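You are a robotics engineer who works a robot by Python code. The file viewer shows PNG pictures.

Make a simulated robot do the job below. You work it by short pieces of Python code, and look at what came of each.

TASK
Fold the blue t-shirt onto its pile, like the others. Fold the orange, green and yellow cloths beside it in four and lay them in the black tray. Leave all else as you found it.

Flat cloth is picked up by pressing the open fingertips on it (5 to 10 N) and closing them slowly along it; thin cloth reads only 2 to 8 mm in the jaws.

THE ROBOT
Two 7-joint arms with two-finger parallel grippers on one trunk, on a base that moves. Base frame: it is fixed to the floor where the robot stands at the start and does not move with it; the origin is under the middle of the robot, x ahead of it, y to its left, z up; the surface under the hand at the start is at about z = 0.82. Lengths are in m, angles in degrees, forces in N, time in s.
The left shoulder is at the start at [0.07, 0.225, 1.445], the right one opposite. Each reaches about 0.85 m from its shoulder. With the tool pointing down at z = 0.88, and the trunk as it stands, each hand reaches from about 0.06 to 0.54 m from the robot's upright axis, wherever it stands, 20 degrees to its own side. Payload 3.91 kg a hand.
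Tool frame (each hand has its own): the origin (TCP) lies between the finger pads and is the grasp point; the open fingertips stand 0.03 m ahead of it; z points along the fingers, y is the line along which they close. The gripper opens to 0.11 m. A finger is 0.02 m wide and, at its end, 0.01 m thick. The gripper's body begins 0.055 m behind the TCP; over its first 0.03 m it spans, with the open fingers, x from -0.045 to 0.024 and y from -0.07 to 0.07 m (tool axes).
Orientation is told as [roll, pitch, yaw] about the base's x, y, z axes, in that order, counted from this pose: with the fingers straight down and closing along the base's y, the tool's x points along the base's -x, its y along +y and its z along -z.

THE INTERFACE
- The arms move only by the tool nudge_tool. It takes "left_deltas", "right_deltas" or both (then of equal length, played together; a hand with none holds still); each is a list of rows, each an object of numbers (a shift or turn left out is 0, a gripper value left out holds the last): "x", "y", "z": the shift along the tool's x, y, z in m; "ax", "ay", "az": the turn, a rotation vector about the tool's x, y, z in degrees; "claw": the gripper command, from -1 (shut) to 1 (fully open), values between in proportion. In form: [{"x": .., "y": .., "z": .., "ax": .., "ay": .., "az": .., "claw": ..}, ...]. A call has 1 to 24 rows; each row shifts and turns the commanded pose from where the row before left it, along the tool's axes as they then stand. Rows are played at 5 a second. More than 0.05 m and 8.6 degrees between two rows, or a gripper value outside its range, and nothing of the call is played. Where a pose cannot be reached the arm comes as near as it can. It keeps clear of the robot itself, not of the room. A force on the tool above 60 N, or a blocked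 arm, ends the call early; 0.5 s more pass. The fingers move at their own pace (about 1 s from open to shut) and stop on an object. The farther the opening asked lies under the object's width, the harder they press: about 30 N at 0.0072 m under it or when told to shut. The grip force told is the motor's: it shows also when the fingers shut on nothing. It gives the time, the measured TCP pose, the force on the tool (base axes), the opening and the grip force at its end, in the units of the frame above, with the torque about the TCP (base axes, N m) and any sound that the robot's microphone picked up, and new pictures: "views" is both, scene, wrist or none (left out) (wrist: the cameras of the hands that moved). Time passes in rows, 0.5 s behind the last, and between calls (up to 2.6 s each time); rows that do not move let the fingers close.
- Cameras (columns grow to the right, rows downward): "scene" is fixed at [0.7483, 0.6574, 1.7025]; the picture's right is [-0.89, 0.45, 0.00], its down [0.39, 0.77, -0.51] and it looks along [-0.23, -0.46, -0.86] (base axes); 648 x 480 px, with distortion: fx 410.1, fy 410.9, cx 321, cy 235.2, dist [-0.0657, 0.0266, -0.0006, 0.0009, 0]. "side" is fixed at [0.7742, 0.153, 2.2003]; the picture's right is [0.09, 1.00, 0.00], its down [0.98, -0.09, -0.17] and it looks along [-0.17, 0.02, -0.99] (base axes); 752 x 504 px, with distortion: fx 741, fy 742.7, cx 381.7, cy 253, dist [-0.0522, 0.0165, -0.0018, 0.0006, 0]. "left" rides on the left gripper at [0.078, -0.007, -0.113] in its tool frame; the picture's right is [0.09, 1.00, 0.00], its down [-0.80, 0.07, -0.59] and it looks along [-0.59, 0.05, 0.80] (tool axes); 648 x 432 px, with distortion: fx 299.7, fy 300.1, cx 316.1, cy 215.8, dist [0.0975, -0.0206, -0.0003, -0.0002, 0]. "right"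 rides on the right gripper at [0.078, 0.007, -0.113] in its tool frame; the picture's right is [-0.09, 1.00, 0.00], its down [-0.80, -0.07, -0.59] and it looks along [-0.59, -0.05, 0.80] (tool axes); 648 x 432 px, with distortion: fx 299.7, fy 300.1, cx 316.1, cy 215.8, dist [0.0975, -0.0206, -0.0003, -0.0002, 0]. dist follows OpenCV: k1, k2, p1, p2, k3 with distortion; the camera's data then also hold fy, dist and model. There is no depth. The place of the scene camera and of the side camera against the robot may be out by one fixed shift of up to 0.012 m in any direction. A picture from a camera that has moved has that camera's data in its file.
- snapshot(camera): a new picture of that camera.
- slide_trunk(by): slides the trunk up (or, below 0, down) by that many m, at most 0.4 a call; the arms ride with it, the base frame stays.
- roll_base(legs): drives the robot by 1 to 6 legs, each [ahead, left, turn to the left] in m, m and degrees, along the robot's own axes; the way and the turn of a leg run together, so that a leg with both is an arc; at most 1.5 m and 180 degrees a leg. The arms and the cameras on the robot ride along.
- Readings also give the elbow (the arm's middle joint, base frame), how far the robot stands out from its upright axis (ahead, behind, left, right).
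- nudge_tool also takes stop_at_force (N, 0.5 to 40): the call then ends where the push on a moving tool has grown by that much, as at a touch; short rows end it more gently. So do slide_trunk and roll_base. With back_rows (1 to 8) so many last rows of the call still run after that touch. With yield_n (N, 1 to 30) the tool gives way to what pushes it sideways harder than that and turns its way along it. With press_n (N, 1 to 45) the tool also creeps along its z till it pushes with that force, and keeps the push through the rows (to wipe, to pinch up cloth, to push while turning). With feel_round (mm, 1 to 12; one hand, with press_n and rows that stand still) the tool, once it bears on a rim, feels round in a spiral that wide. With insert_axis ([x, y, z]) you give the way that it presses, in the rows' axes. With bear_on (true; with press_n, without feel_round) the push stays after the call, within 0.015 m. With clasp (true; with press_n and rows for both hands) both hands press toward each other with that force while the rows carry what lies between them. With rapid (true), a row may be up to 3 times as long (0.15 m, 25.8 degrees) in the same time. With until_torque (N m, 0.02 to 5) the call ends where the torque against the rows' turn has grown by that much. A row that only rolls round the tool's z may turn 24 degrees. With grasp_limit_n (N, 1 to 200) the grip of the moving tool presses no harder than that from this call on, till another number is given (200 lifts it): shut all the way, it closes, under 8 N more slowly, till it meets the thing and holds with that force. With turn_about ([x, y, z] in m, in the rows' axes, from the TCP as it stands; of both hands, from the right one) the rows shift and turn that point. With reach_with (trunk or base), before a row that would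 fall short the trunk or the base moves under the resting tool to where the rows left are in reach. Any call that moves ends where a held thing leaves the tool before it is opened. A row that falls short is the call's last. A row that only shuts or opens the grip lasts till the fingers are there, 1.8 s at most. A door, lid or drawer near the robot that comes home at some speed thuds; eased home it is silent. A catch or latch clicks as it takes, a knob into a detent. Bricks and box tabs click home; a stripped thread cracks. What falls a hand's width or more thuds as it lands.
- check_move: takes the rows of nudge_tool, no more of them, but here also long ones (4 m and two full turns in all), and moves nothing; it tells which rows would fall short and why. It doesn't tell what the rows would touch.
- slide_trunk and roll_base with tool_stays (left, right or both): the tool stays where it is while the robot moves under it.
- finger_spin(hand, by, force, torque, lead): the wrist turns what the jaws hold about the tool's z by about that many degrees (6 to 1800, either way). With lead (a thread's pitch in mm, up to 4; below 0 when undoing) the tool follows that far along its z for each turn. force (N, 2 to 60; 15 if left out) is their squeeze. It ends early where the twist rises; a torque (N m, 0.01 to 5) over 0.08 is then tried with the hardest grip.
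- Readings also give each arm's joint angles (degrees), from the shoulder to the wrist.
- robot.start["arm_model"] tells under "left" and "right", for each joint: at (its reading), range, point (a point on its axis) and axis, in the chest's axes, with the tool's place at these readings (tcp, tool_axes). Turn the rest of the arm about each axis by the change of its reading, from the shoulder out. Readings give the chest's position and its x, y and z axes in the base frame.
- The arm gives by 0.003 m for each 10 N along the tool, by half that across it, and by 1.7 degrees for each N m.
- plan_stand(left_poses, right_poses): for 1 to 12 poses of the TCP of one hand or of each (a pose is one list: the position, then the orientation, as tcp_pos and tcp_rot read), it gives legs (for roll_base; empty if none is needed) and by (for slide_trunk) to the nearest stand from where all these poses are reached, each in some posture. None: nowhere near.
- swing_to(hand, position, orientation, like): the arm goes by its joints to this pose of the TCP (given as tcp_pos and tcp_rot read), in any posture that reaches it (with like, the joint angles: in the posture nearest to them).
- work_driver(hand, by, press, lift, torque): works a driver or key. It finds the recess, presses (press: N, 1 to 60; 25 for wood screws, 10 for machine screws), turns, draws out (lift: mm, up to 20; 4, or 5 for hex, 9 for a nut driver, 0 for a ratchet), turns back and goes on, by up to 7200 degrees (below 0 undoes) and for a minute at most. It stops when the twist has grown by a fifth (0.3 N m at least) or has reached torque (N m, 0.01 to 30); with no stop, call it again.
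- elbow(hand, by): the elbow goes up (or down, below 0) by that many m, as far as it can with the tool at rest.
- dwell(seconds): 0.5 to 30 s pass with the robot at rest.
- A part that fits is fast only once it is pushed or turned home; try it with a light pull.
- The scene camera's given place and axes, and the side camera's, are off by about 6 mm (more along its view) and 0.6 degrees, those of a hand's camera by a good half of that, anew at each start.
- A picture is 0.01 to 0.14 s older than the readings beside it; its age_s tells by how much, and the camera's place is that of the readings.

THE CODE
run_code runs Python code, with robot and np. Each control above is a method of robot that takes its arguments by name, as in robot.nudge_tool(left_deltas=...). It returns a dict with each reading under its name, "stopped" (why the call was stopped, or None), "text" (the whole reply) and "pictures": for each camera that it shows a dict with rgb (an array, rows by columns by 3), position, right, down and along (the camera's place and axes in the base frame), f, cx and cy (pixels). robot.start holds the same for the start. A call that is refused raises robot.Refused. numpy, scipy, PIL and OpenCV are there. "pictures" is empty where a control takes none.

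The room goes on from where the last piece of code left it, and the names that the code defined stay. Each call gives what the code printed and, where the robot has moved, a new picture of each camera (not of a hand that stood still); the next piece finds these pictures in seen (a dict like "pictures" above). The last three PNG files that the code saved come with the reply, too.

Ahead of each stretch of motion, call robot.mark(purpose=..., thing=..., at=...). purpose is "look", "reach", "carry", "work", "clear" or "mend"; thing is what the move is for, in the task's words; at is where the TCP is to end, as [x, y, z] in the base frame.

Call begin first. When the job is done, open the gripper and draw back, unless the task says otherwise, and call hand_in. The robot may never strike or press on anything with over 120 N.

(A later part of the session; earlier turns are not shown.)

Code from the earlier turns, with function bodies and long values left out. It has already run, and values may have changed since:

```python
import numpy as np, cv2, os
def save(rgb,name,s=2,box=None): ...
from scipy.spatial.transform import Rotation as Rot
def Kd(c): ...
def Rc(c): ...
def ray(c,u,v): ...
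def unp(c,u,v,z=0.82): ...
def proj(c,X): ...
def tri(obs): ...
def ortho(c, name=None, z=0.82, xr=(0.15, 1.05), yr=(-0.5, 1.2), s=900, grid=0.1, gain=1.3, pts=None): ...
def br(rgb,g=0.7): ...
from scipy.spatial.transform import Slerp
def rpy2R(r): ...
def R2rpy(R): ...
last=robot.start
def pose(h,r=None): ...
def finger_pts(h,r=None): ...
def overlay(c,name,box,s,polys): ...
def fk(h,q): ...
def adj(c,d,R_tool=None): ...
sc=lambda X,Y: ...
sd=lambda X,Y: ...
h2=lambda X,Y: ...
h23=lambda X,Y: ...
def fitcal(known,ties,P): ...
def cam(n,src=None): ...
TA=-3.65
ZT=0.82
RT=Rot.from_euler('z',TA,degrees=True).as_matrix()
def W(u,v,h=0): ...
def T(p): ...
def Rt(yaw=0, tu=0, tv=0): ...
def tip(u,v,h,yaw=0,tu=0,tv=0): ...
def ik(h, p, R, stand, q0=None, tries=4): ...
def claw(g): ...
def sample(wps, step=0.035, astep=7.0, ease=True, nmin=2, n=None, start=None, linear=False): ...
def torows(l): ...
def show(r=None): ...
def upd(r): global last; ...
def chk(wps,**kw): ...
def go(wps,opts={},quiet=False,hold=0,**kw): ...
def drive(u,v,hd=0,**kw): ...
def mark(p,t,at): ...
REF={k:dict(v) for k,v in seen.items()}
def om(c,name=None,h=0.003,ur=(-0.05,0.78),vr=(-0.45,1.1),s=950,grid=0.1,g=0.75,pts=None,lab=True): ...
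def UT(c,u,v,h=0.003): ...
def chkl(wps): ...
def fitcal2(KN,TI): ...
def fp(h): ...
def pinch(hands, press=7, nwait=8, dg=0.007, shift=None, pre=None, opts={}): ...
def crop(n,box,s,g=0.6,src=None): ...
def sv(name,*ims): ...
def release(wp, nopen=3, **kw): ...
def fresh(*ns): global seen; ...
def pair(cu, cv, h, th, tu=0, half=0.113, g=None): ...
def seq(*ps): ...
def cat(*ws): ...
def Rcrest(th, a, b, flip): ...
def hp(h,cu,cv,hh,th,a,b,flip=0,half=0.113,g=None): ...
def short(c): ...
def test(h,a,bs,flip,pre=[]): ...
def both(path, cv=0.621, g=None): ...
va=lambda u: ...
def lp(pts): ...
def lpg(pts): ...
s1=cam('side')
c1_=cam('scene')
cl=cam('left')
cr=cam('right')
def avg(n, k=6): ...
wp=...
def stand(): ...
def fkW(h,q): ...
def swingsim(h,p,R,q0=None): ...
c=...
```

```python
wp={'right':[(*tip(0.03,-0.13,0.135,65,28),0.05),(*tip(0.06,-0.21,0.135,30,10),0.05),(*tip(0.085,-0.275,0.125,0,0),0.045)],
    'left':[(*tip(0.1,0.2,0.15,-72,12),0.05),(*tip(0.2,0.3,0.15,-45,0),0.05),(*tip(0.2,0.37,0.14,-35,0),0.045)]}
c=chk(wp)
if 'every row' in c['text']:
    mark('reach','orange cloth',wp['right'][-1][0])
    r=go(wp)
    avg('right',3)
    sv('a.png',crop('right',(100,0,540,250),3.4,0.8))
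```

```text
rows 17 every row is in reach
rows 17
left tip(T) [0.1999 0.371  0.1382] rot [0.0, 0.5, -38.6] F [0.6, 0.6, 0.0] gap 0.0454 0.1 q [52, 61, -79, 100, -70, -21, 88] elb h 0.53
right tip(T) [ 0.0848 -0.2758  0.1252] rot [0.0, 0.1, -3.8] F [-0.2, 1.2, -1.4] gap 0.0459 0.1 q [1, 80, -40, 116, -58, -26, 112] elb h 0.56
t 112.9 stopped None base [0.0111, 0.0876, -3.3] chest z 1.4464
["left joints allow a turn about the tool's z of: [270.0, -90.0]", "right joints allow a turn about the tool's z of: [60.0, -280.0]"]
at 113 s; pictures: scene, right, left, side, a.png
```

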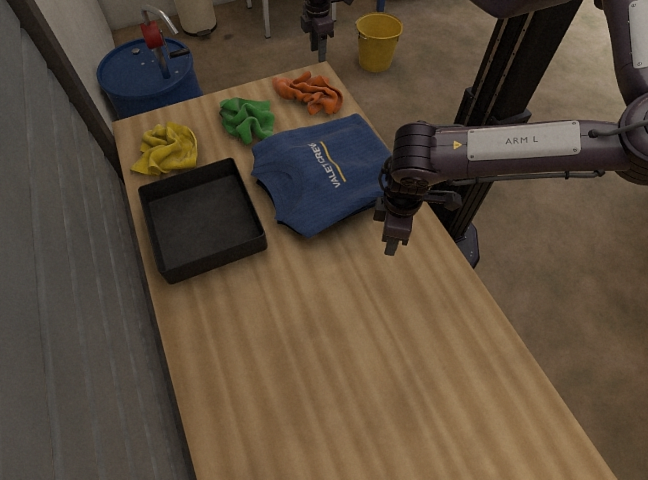

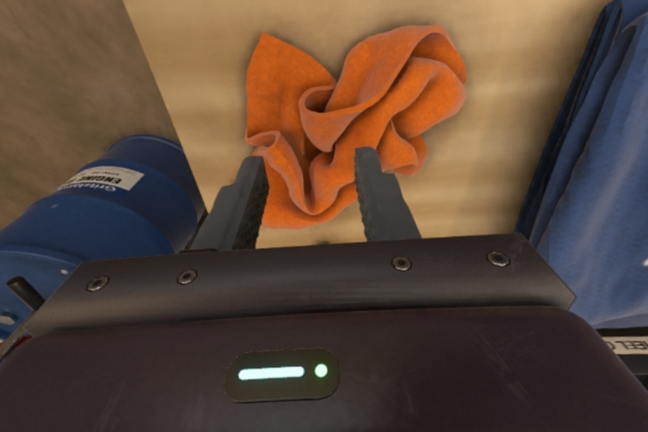

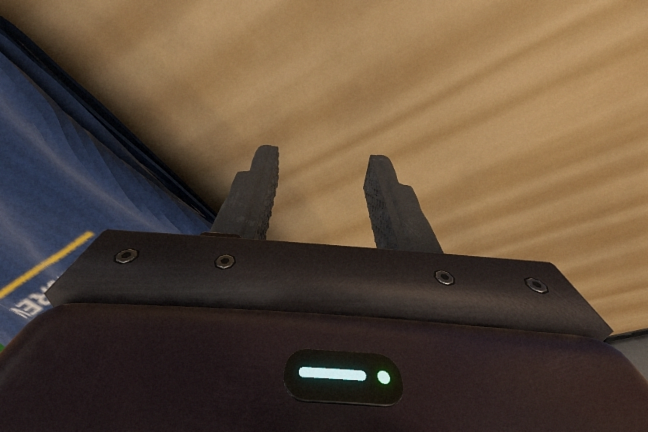

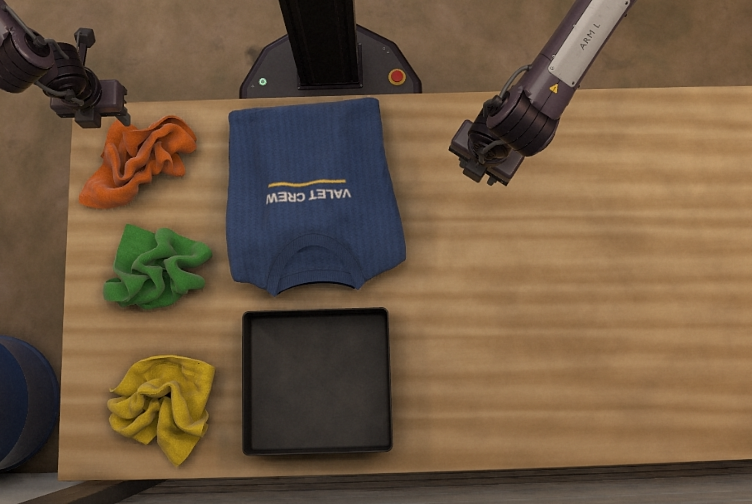

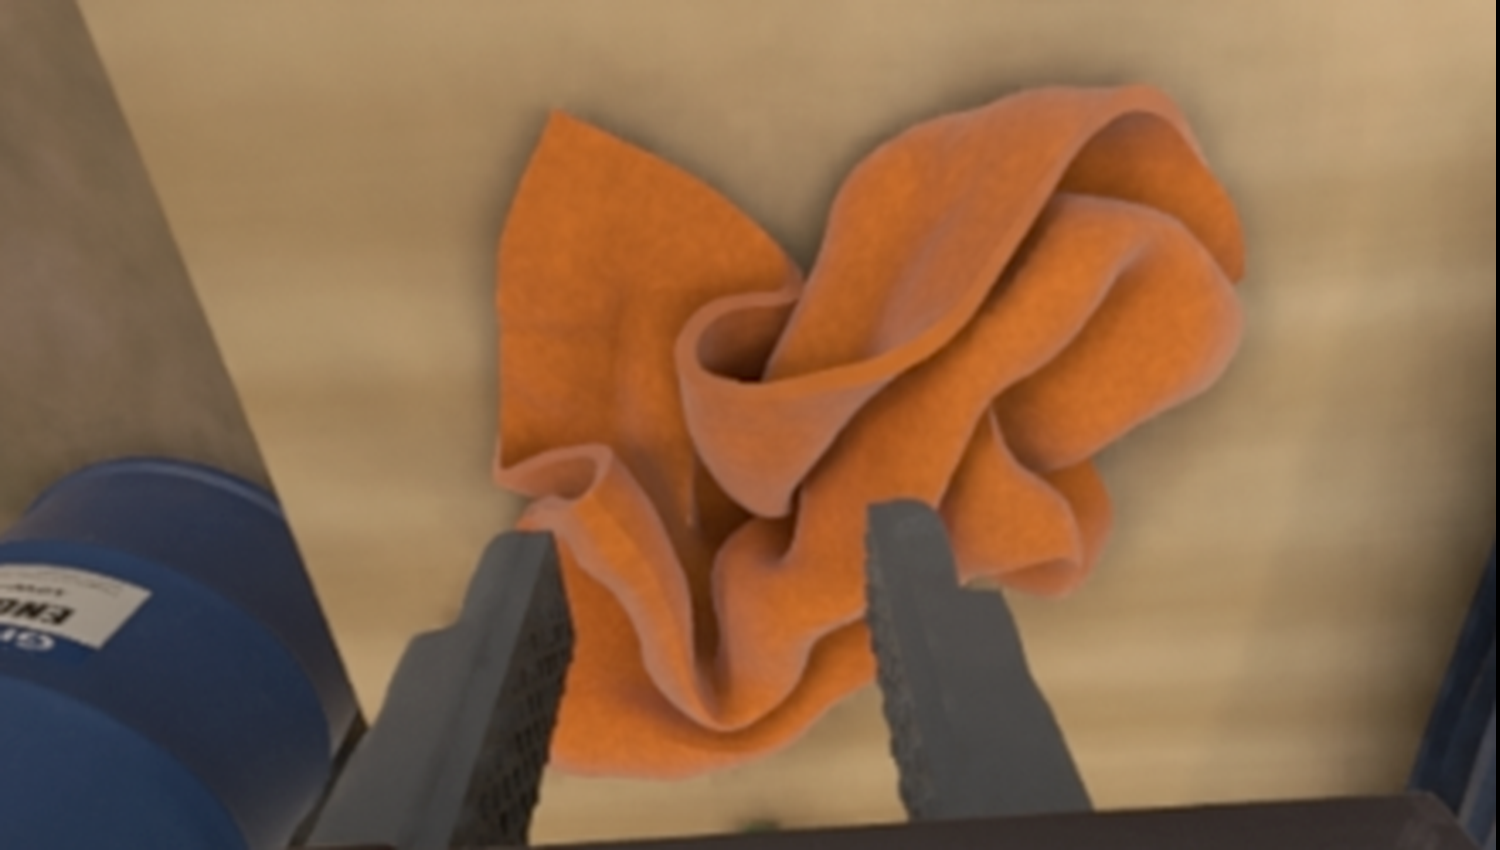

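```python
cr=cam('right');s1=cam('side',REF)
X,e=tri([(cr,263,31.5),(s1,119,117.5)]);print(T(X).round(4),e)
def uvh(c,px,h): return [UT(c,*p,h).round(4) for p in px]
print(uvh(cr,[(263,31.5),(247.5,69),(246,88),(247,125),(307,52),(332,76)],0.005))
om(cr,'a.png',h=0.006,ur=(0.0,0.2),vr=(-0.4,-0.13),s=4000,grid=0.02)
```

```text
[ 0.0343 -0.3045  0.0041] [0.0020446531261046072, 0.0020446531261044264]
[array([ 0.035 , -0.3063,  0.005 ]), array([ 0.0578, -0.3234,  0.005 ]), array([ 0.0712, -0.3279,  0.005 ]), array([ 0.1007, -0.3343,  0.005 ]), array([ 0.0504, -0.2758,  0.005 ]), array([ 0.0684, -0.2578,  0.005 ])]
at 113 s; pictures: a.png
```

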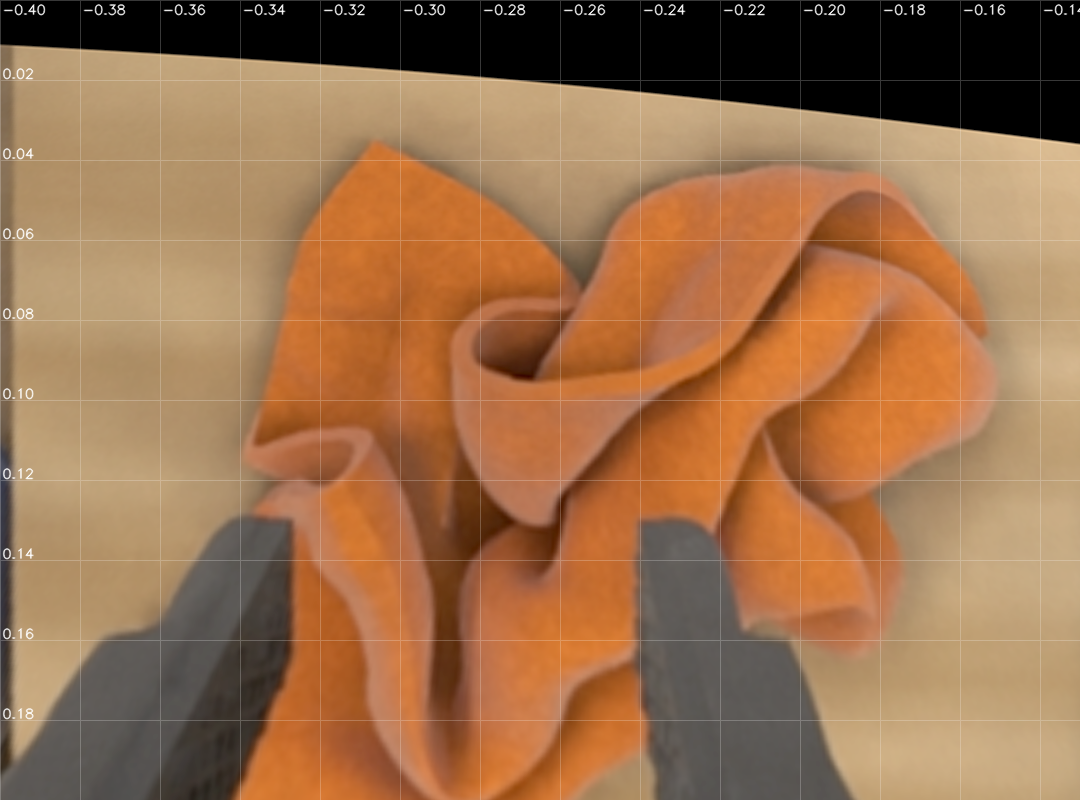

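```python
A_=np.array([0.035,-0.3055]);e1=np.array([0.45,0.89]);e2=np.array([0.89,-0.45]);pc=A_+0.016*e1+0.025*e2
wp={'right':[(*tip(pc[0]-0.006,pc[1]+0.003,0.055,55),0.033),(*tip(pc[0],pc[1],0.012,63),0.033)]}
c=chk(wp)
if 'every row' in c['text']:
    mark('reach','orange cloth',wp['right'][-1][0])
    r=go(wp);fresh('right');a=crop('right',(180,40,440,250),2.9,0.8)
    r=pinch(['right'],nwait=5,pre={'right':[0,0,-0.007]},dg=0.006)
    fresh('right');sv('a.png',a,crop('right',(180,40,440,250),2.9,0.8))
```

```text
rows 11 every row is in reach
rows 11
left tip(T) [0.1996 0.3706 0.1383] rot [0.0, 0.5, -38.7] F [0.6, 0.5, 0.0] gap 0.0454 0.1 q [52, 61, -79, 100, -70, -21, 88] elb h 0.53
right tip(T) [ 0.0638 -0.3021  0.0113] rot [-0.1, 0.0, 59.4] F [0.0, 0.4, -2.0] gap 0.0328 0.0 q [0, 69, -51, 96, -40, -26, 31] elb h 0.5
t 115.6 stopped None base [0.0111, 0.0876, -3.3] chest z 1.4464
["right joints allow a turn about the tool's z of: [250.0, -210.0]"]
left tip(T) [0.1994 0.3716 0.1378] rot [0.0, 0.5, -38.7] F [0.1, 1.0, 0.0] gap 0.0454 0.0 q [52, 61, -79, 100, -70, -21, 88] elb h 0.53
right tip(T) [ 0.0657 -0.3016  0.0038] rot [-0.2, 0.0, 59.5] F [-0.3, 0.3, 4.9] gap 0.0067 5.6 q [0, 68, -51, 94, -40, -26, 30] elb h 0.5
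t 123.7 stopped None base [0.0111, 0.0876, -3.3] chest z 1.4464
["right joints allow a turn about the tool's z of: [260.0, -210.0]"]
at 124 s; pictures: scene, right, side, a.png
```

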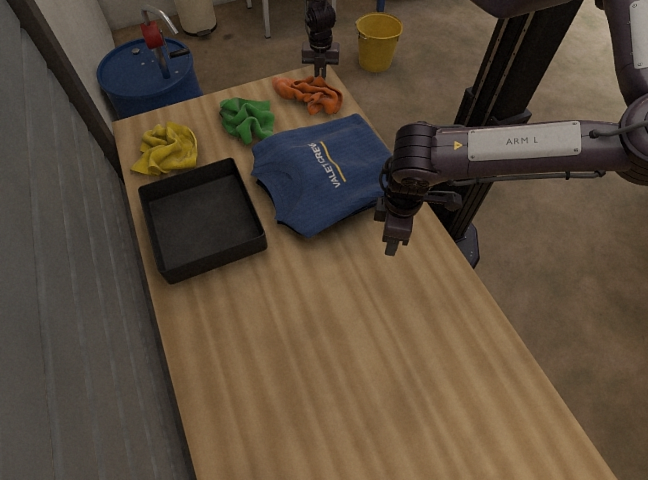

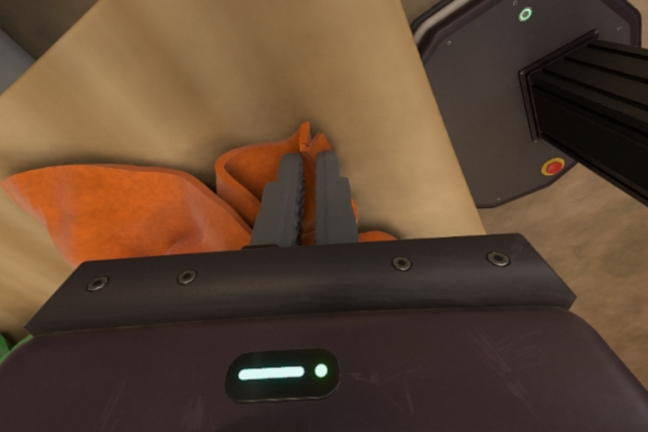

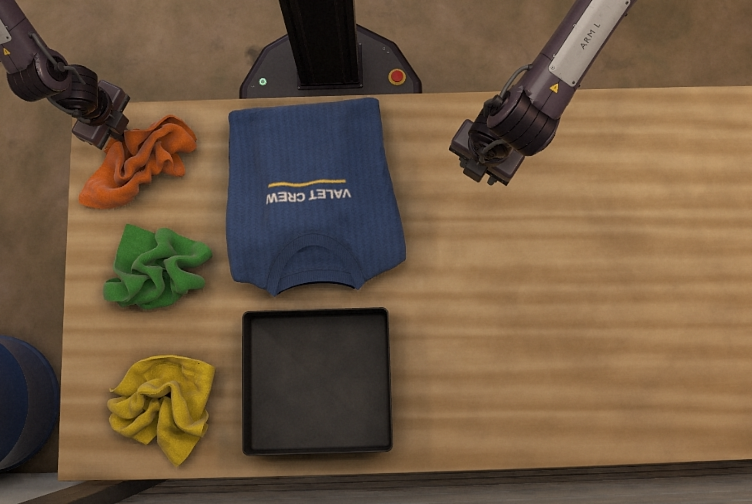

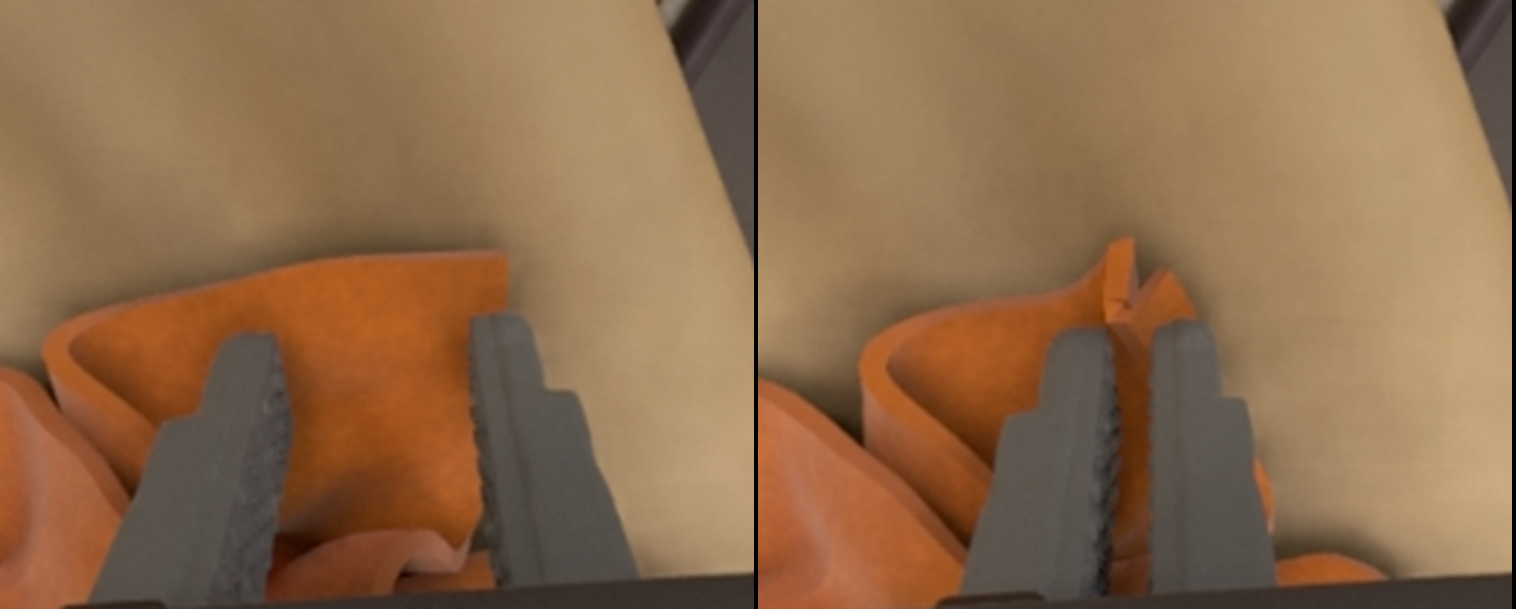

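```python
wp={'right':[tip(0.068,-0.30,0.05,63),tip(0.10,-0.28,0.22,75,8),tip(0.14,-0.26,0.40,85,22),tip(0.19,-0.24,0.53,90,35)]}
c=chk(wp)
if 'every row' in c['text']:
    mark('carry','orange cloth',wp['right'][-1][0])
    r=go(wp,step=0.032)
```

```text
rows 17 right hand would fall short: row 11, 12, 13, 14 (row 11: joint 4 at its end (1 is at the shoulder); short by 0.031 m and 3.0 degrees; the last pose is in reach with the trunk moved by -0.05 m; with reach_with the robot looks for a place from which the rows are in reach)
at 124 s; pictures: scene, side
```

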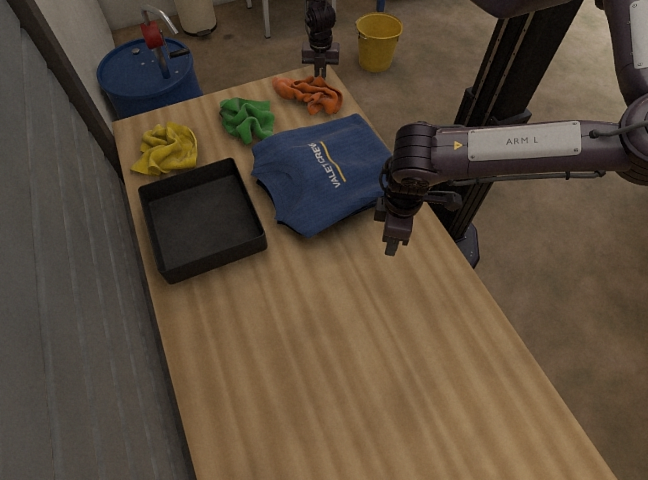

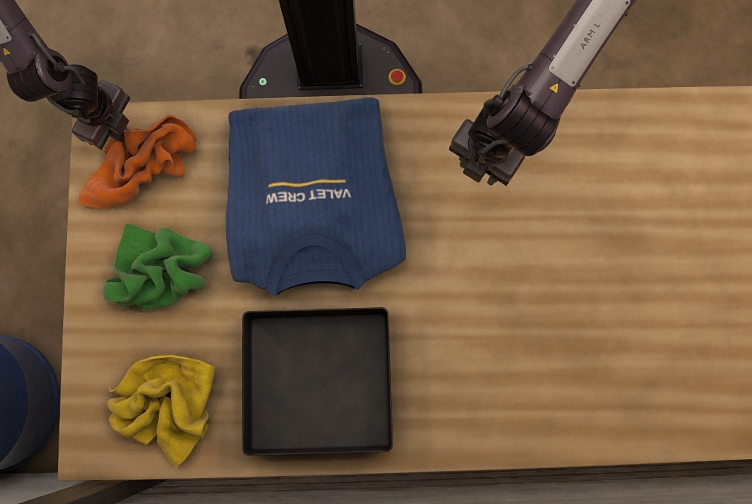

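```python
for cand in([tip(0.068,-0.30,0.05,63),tip(0.12,-0.285,0.22,75,0),tip(0.17,-0.27,0.40,85,8),tip(0.21,-0.25,0.53,90,18)],
            [tip(0.068,-0.30,0.05,63),tip(0.13,-0.29,0.22,75,0),tip(0.19,-0.28,0.40,85,12),tip(0.24,-0.26,0.53,90,25)]):
    wp={'right':cand};c=chk(wp,step=0.032)
    if 'every row' in c['text']:
        mark('carry','orange cloth',wp['right'][-1][0])
        r=go(wp,step=0.032);break
```

```text
rows 19 right hand would fall short: row 12 (row 12: joint 5 at its end (1 is at the shoulder); short by 0.031 m and 2.0 degrees; another posture of the arm reaches the last pose; with reach_with the robot looks for a place from which the rows are in reach)
rows 19 every row is in reach
rows 19
left tip(T) [0.1994 0.3712 0.1375] rot [0.0, 0.5, -38.7] F [1.1, 1.3, 0.3] gap 0.0454 0.1 q [52, 61, -79, 100, -70, -21, 88] elb h 0.53
right tip(T) [ 0.2385 -0.2618  0.5266] rot [-24.8, -0.1, 86.1] F [0.6, -0.2, -1.0] gap 0.0025 29.7 q [12, 120, 10, 129, -68, 19, 49] elb h 0.78
t 129.1 stopped None base [0.0111, 0.0876, -3.3] chest z 1.4463
["right joints allow a turn about the tool's z of: [120.0, -230.0]"]
at 130 s; pictures: scene, right, side
```

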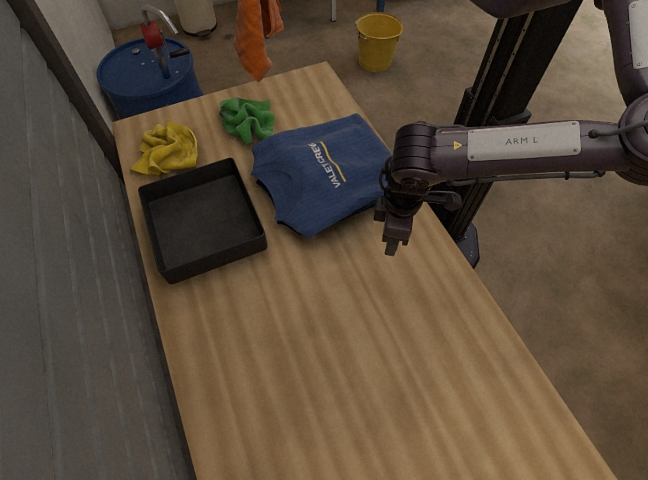

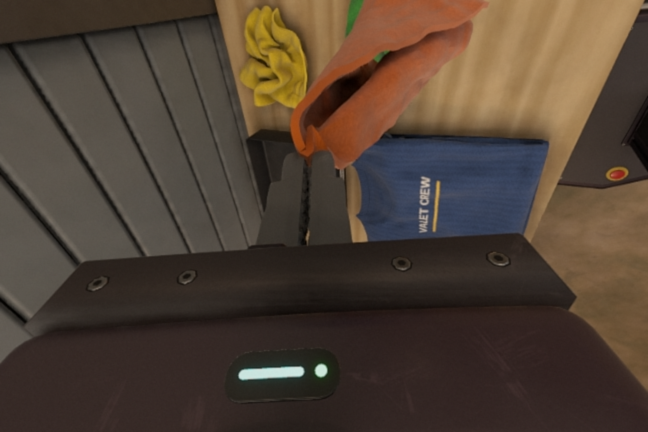

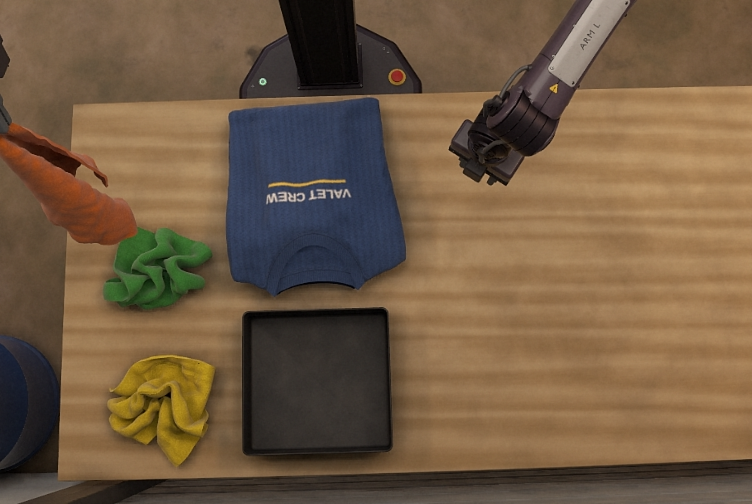

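```python
s1=cam('side');c1_=cam('scene')
X,e=tri([(s1,136,231),(c1_,258,81)]);print(T(X).round(3),e)
sv('a.png',crop('side',(0,100,170,270),4.5,0.8),crop('scene',(200,0,320,110),6,0.8))
sv('b.png',crop('right',(250,0,520,220),4,0.8))
```

```text
[ 0.287 -0.22   0.133] [0.0014182635235586523, 0.0014182635235586185]
at 130 s; pictures: a.png, b.png
```

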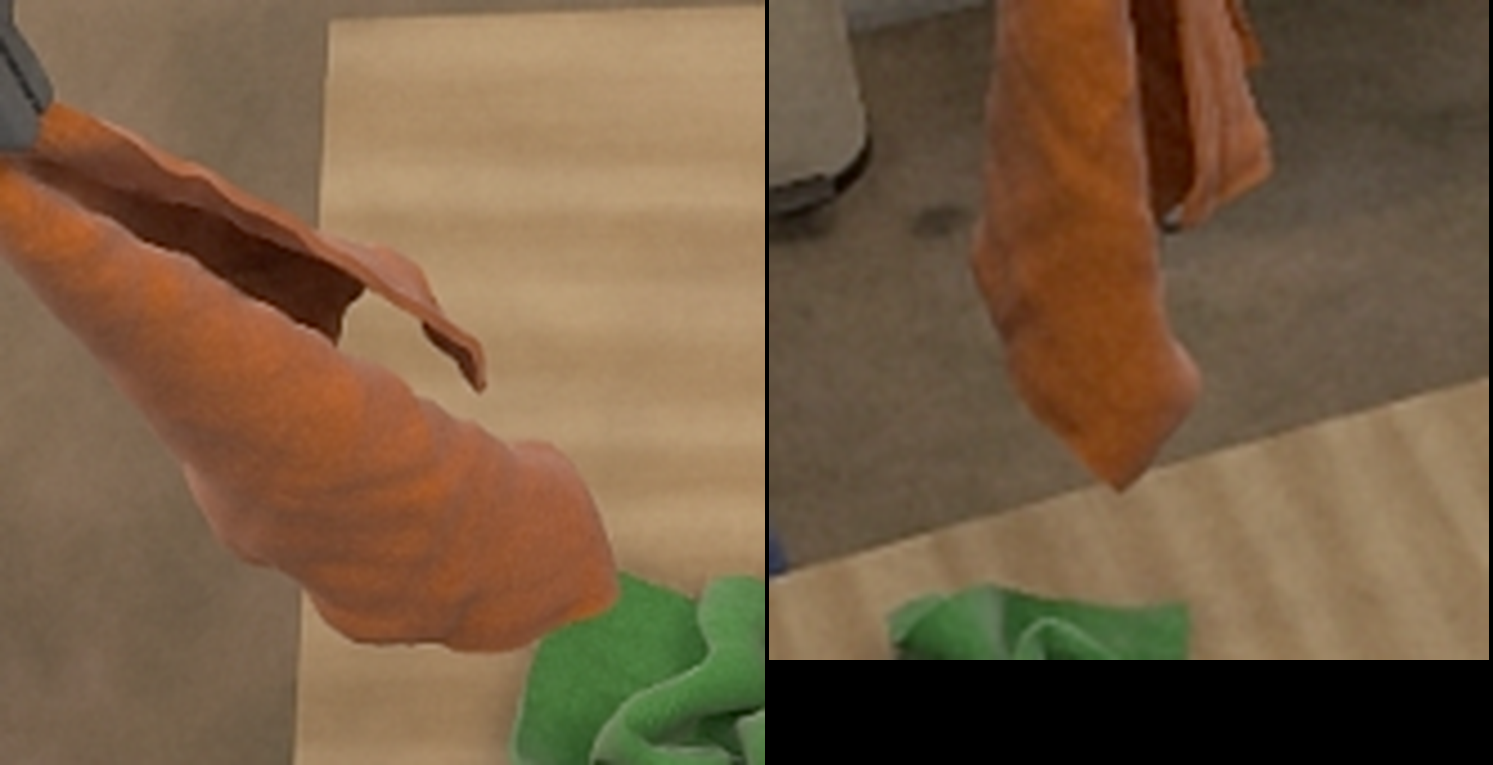

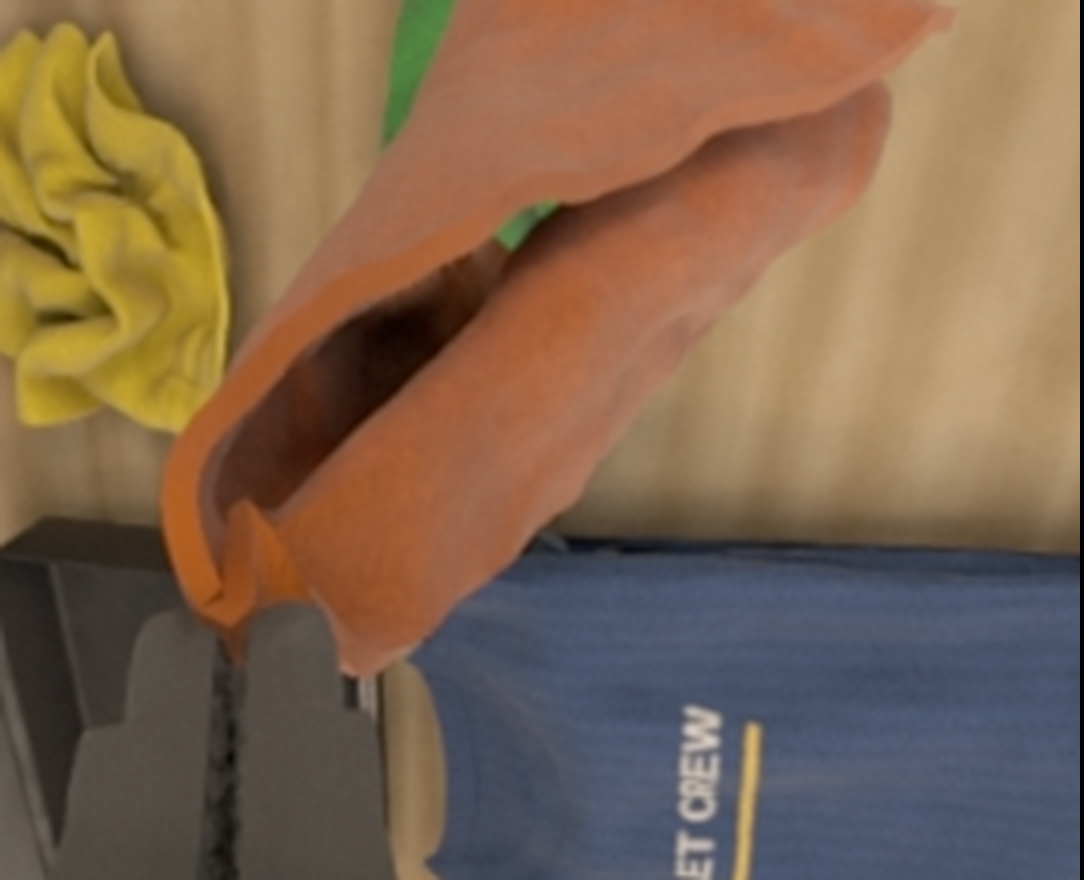

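```python
mark('carry','orange cloth',W(0.24,0.18,0.55))
r=drive(-0.2,0.52,0)
avg('side',3);avg('scene',3)
```

```text
base T [-0.203  0.517  0.   ]
left tip(T) [0.1984 0.8115 0.1378] rot [-0.2, 0.1, -38.9] F [0.0, 0.9, -1.1] gap 0.0454 0.0 q [52, 61, -79, 100, -69, -21, 88] elb h 0.53
right tip(T) [0.2356 0.1778 0.5263] rot [-24.9, -0.2, 85.9] F [0.9, 0.1, -0.8] gap 0.0025 29.8 q [12, 120, 10, 129, -68, 19, 49] elb h 0.78
t 134.1 stopped None base [0.0341, 0.5293, -3.6] chest z 1.4463
at 139 s; pictures: scene, right, left, side
```

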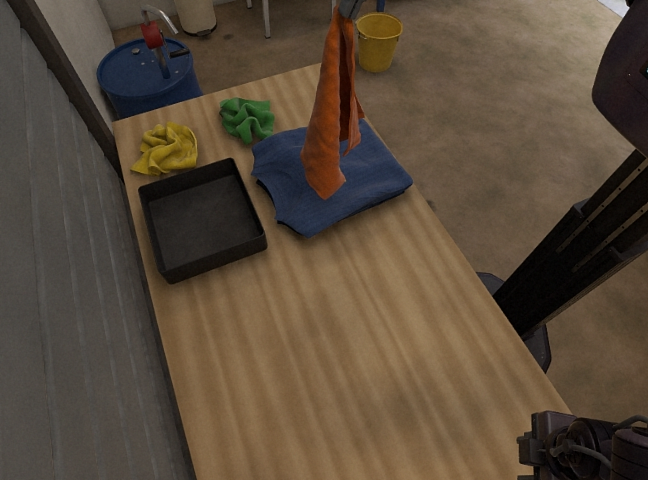

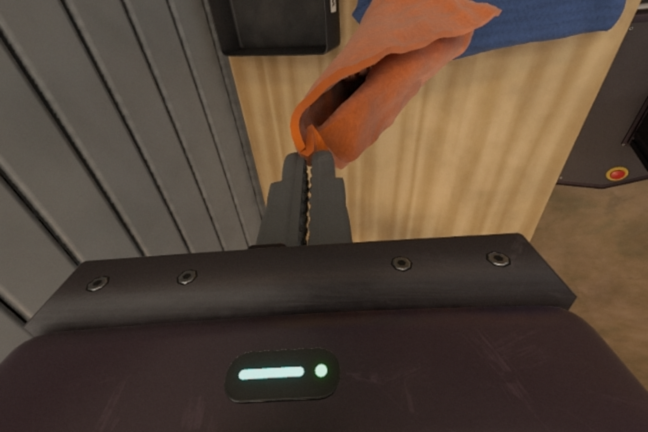

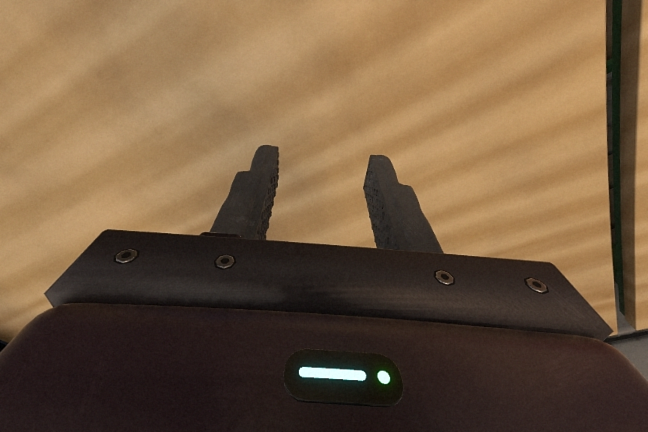

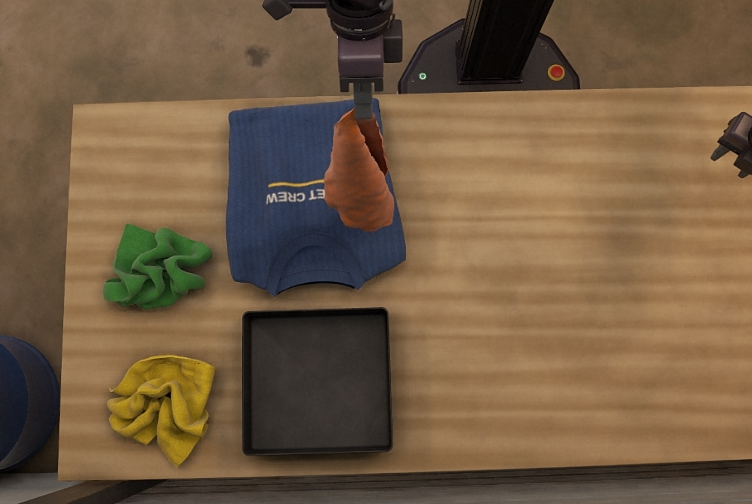

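```python
sv('a.png',crop('side',(305,90,415,240),6,0.7),crop('scene',(285,0,385,210),4.6,0.6),crop('right',(330,0,520,180),2.2,0.7))
```

```text
at 139 s; pictures: a.png
```

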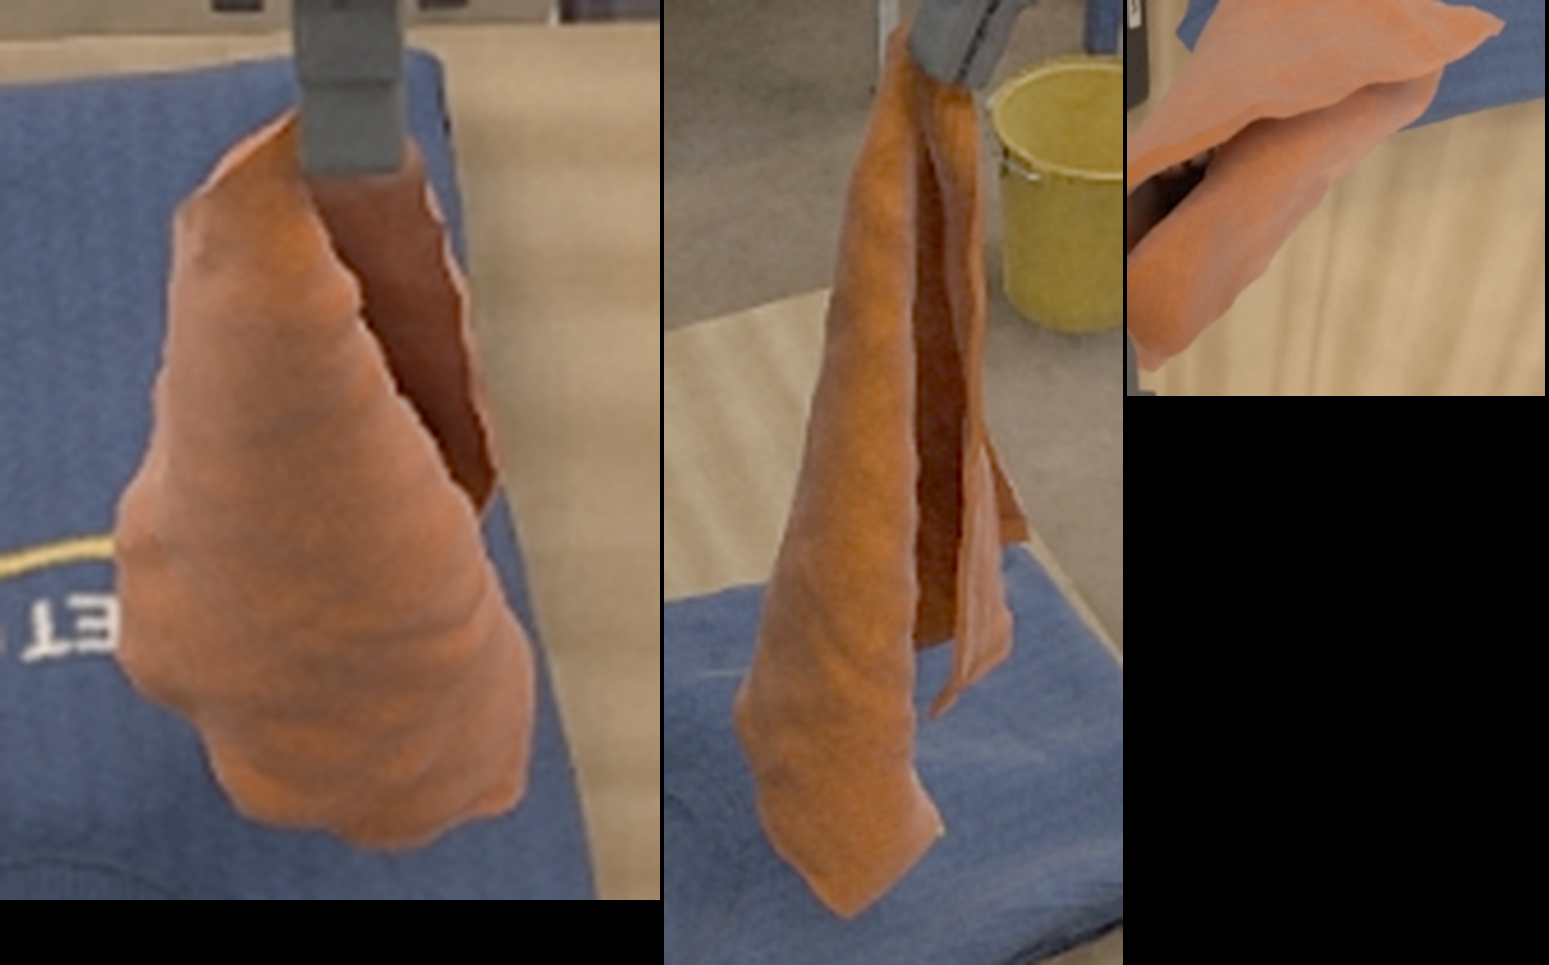

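```python
def shifted(c,d):
    c=dict(c);c['position']=np.array(c['position'])+d;return c
sOld=shifted(s1,RT@np.array([0.2356-0.2385,0.1778+0.2618,0]));cOld=shifted(c1_,RT@np.array([0.2356-0.2385,0.1778+0.2618,0]))
s2=cam('side');c2=cam('scene');cr=cam('right')
for n,ob in dict(B=[(sOld,107.3,186.3),(c2,343,155.5),(cOld,267,37.5)],D=[(c2,364,117.5),(cr,501,10.5),(cOld,281,11)],C=[(sOld,136,231),(c2,324.5,199),(cOld,258,81)],Bfold=[(c2,360,140),(cOld,283,28),(sOld,88,155)]).items():
    X,e=tri(ob);print(n,T(X).round(3),np.round(e,4))
```

```text
B [0.238 0.208 0.246] [0.001  0.0012 0.002 ]
D [0.166 0.145 0.266] [0.0055 0.0045 0.0098]
C [0.283 0.219 0.134] [0.0027 0.0028 0.001 ]
Bfold [0.182 0.172 0.235] [0.0019 0.0016 0.0011]
at 139 s; pictures: none, as the robot has not moved
```

```python
def Rzx(z,x):
    z=np.array(z,float);z/=np.linalg.norm(z);x=np.array(x,float);x=x-z*(x@z);x/=np.linalg.norm(x)
    return RT@np.stack([x,np.cross(z,x),z],1)
def tp(p,R,g=None): return (W(*p)-R[:,2]*0.03,R,g)
def Rz_(a): return Rot.from_euler('z',a,degrees=True).as_matrix()
def dirv(az,el): return np.array([np.cos(np.radians(az))*np.cos(np.radians(el)),np.sin(np.radians(az))*np.cos(np.radians(el)),np.sin(np.radians(el))])
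Rr0=Rt(90,25)
RL=Rzx(dirv(-60,-15),[0,0,-1])
pl,Rl=pose('left')
Rmid=Slerp([0,1],Rot.from_matrix([Rl,RL]))(0.5).as_matrix()
wp={'right':[tp((0.255,0.30,0.52),Rz_(35)@Rr0),tp((0.27,0.42,0.50),Rz_(70)@Rr0)],
    'left':[tp((0.18,0.68,0.2),Rmid,0.045),tp((0.185,0.53,0.245),RL,0.045)]}
c=chk(wp)
nxt={'right':[wp['right'][-1],wp['right'][-1],tp((0.30,0.40,0.40),Rz_(35)@Rr0),tp((0.35,0.385,0.32),Rt(90,20))],
     'left':[tp((0.25,0.42,0.22),RL),tp((0.22,0.48,0.24),RL),tp((0.28,0.6,0.28),Rzx(dirv(-60,-50),[0,0.5,-1])),tp((0.35,0.645,0.32),Rt(-90,20))]}
c=chkl(cat(wp,nxt))
```

```text
rows 13 every row is in reach
right hand would fall short: row 6 (row 6: joint 1, 2 at its end (1 is at the shoulder); short by 0.016 m and 6.0 degrees; another posture of the arm reaches the last pose; with reach_with the robot looks for a place from which the rows are in reach)
at 140 s; pictures: scene, side
```

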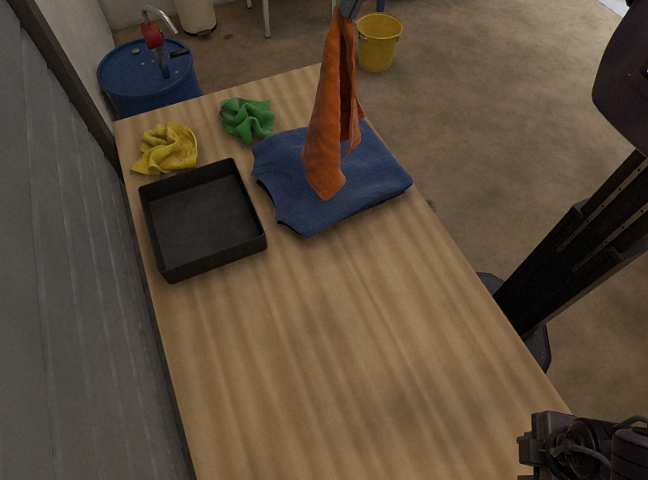

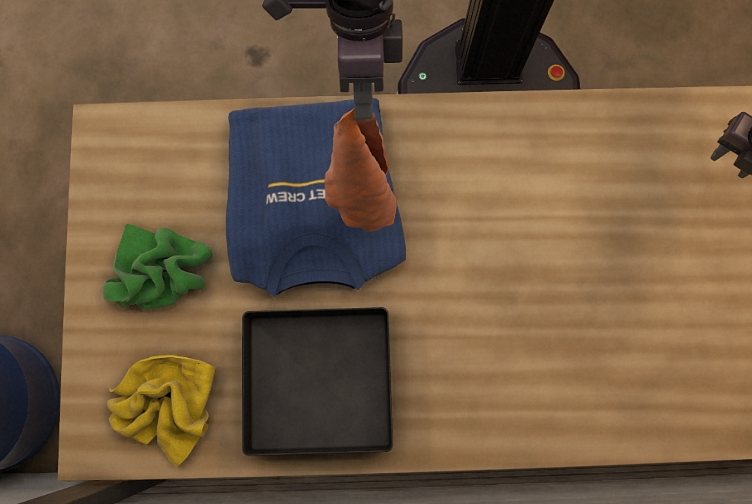

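```python
mark('reach','orange cloth',wp['left'][-1][0])
r=go(wp,step=0.025,astep=6)
fresh('left','scene','side')
sv('a.png',crop('left',(130,0,520,250),2.6,0.65),crop('scene',(300,60,480,340),3,0.6))
```

```text
rows 15
left tip(T) [0.1852 0.5299 0.2471] rot [-0.7, -75.2, -62.9] F [-1.1, 1.3, -3.0] gap 0.0454 0.1 q [26, 61, -86, 116, 15, 6, 39] elb h 0.48
right tip(T) [0.2698 0.4221 0.5022] rot [-24.8, -0.2, 156.2] F [0.4, 0.5, -1.9] gap 0.0022 29.9 q [-31, 139, 44, 117, -40, 35, 12] elb h 0.82
t 144.2 stopped None base [0.0341, 0.5297, -3.6] chest z 1.4456
["left joints allow a turn about the tool's z of: [220.0, -140.0]", "right joints allow a turn about the tool's z of: [170.0, -190.0]"]
at 147 s; pictures: scene, right, left, side, a.png
```

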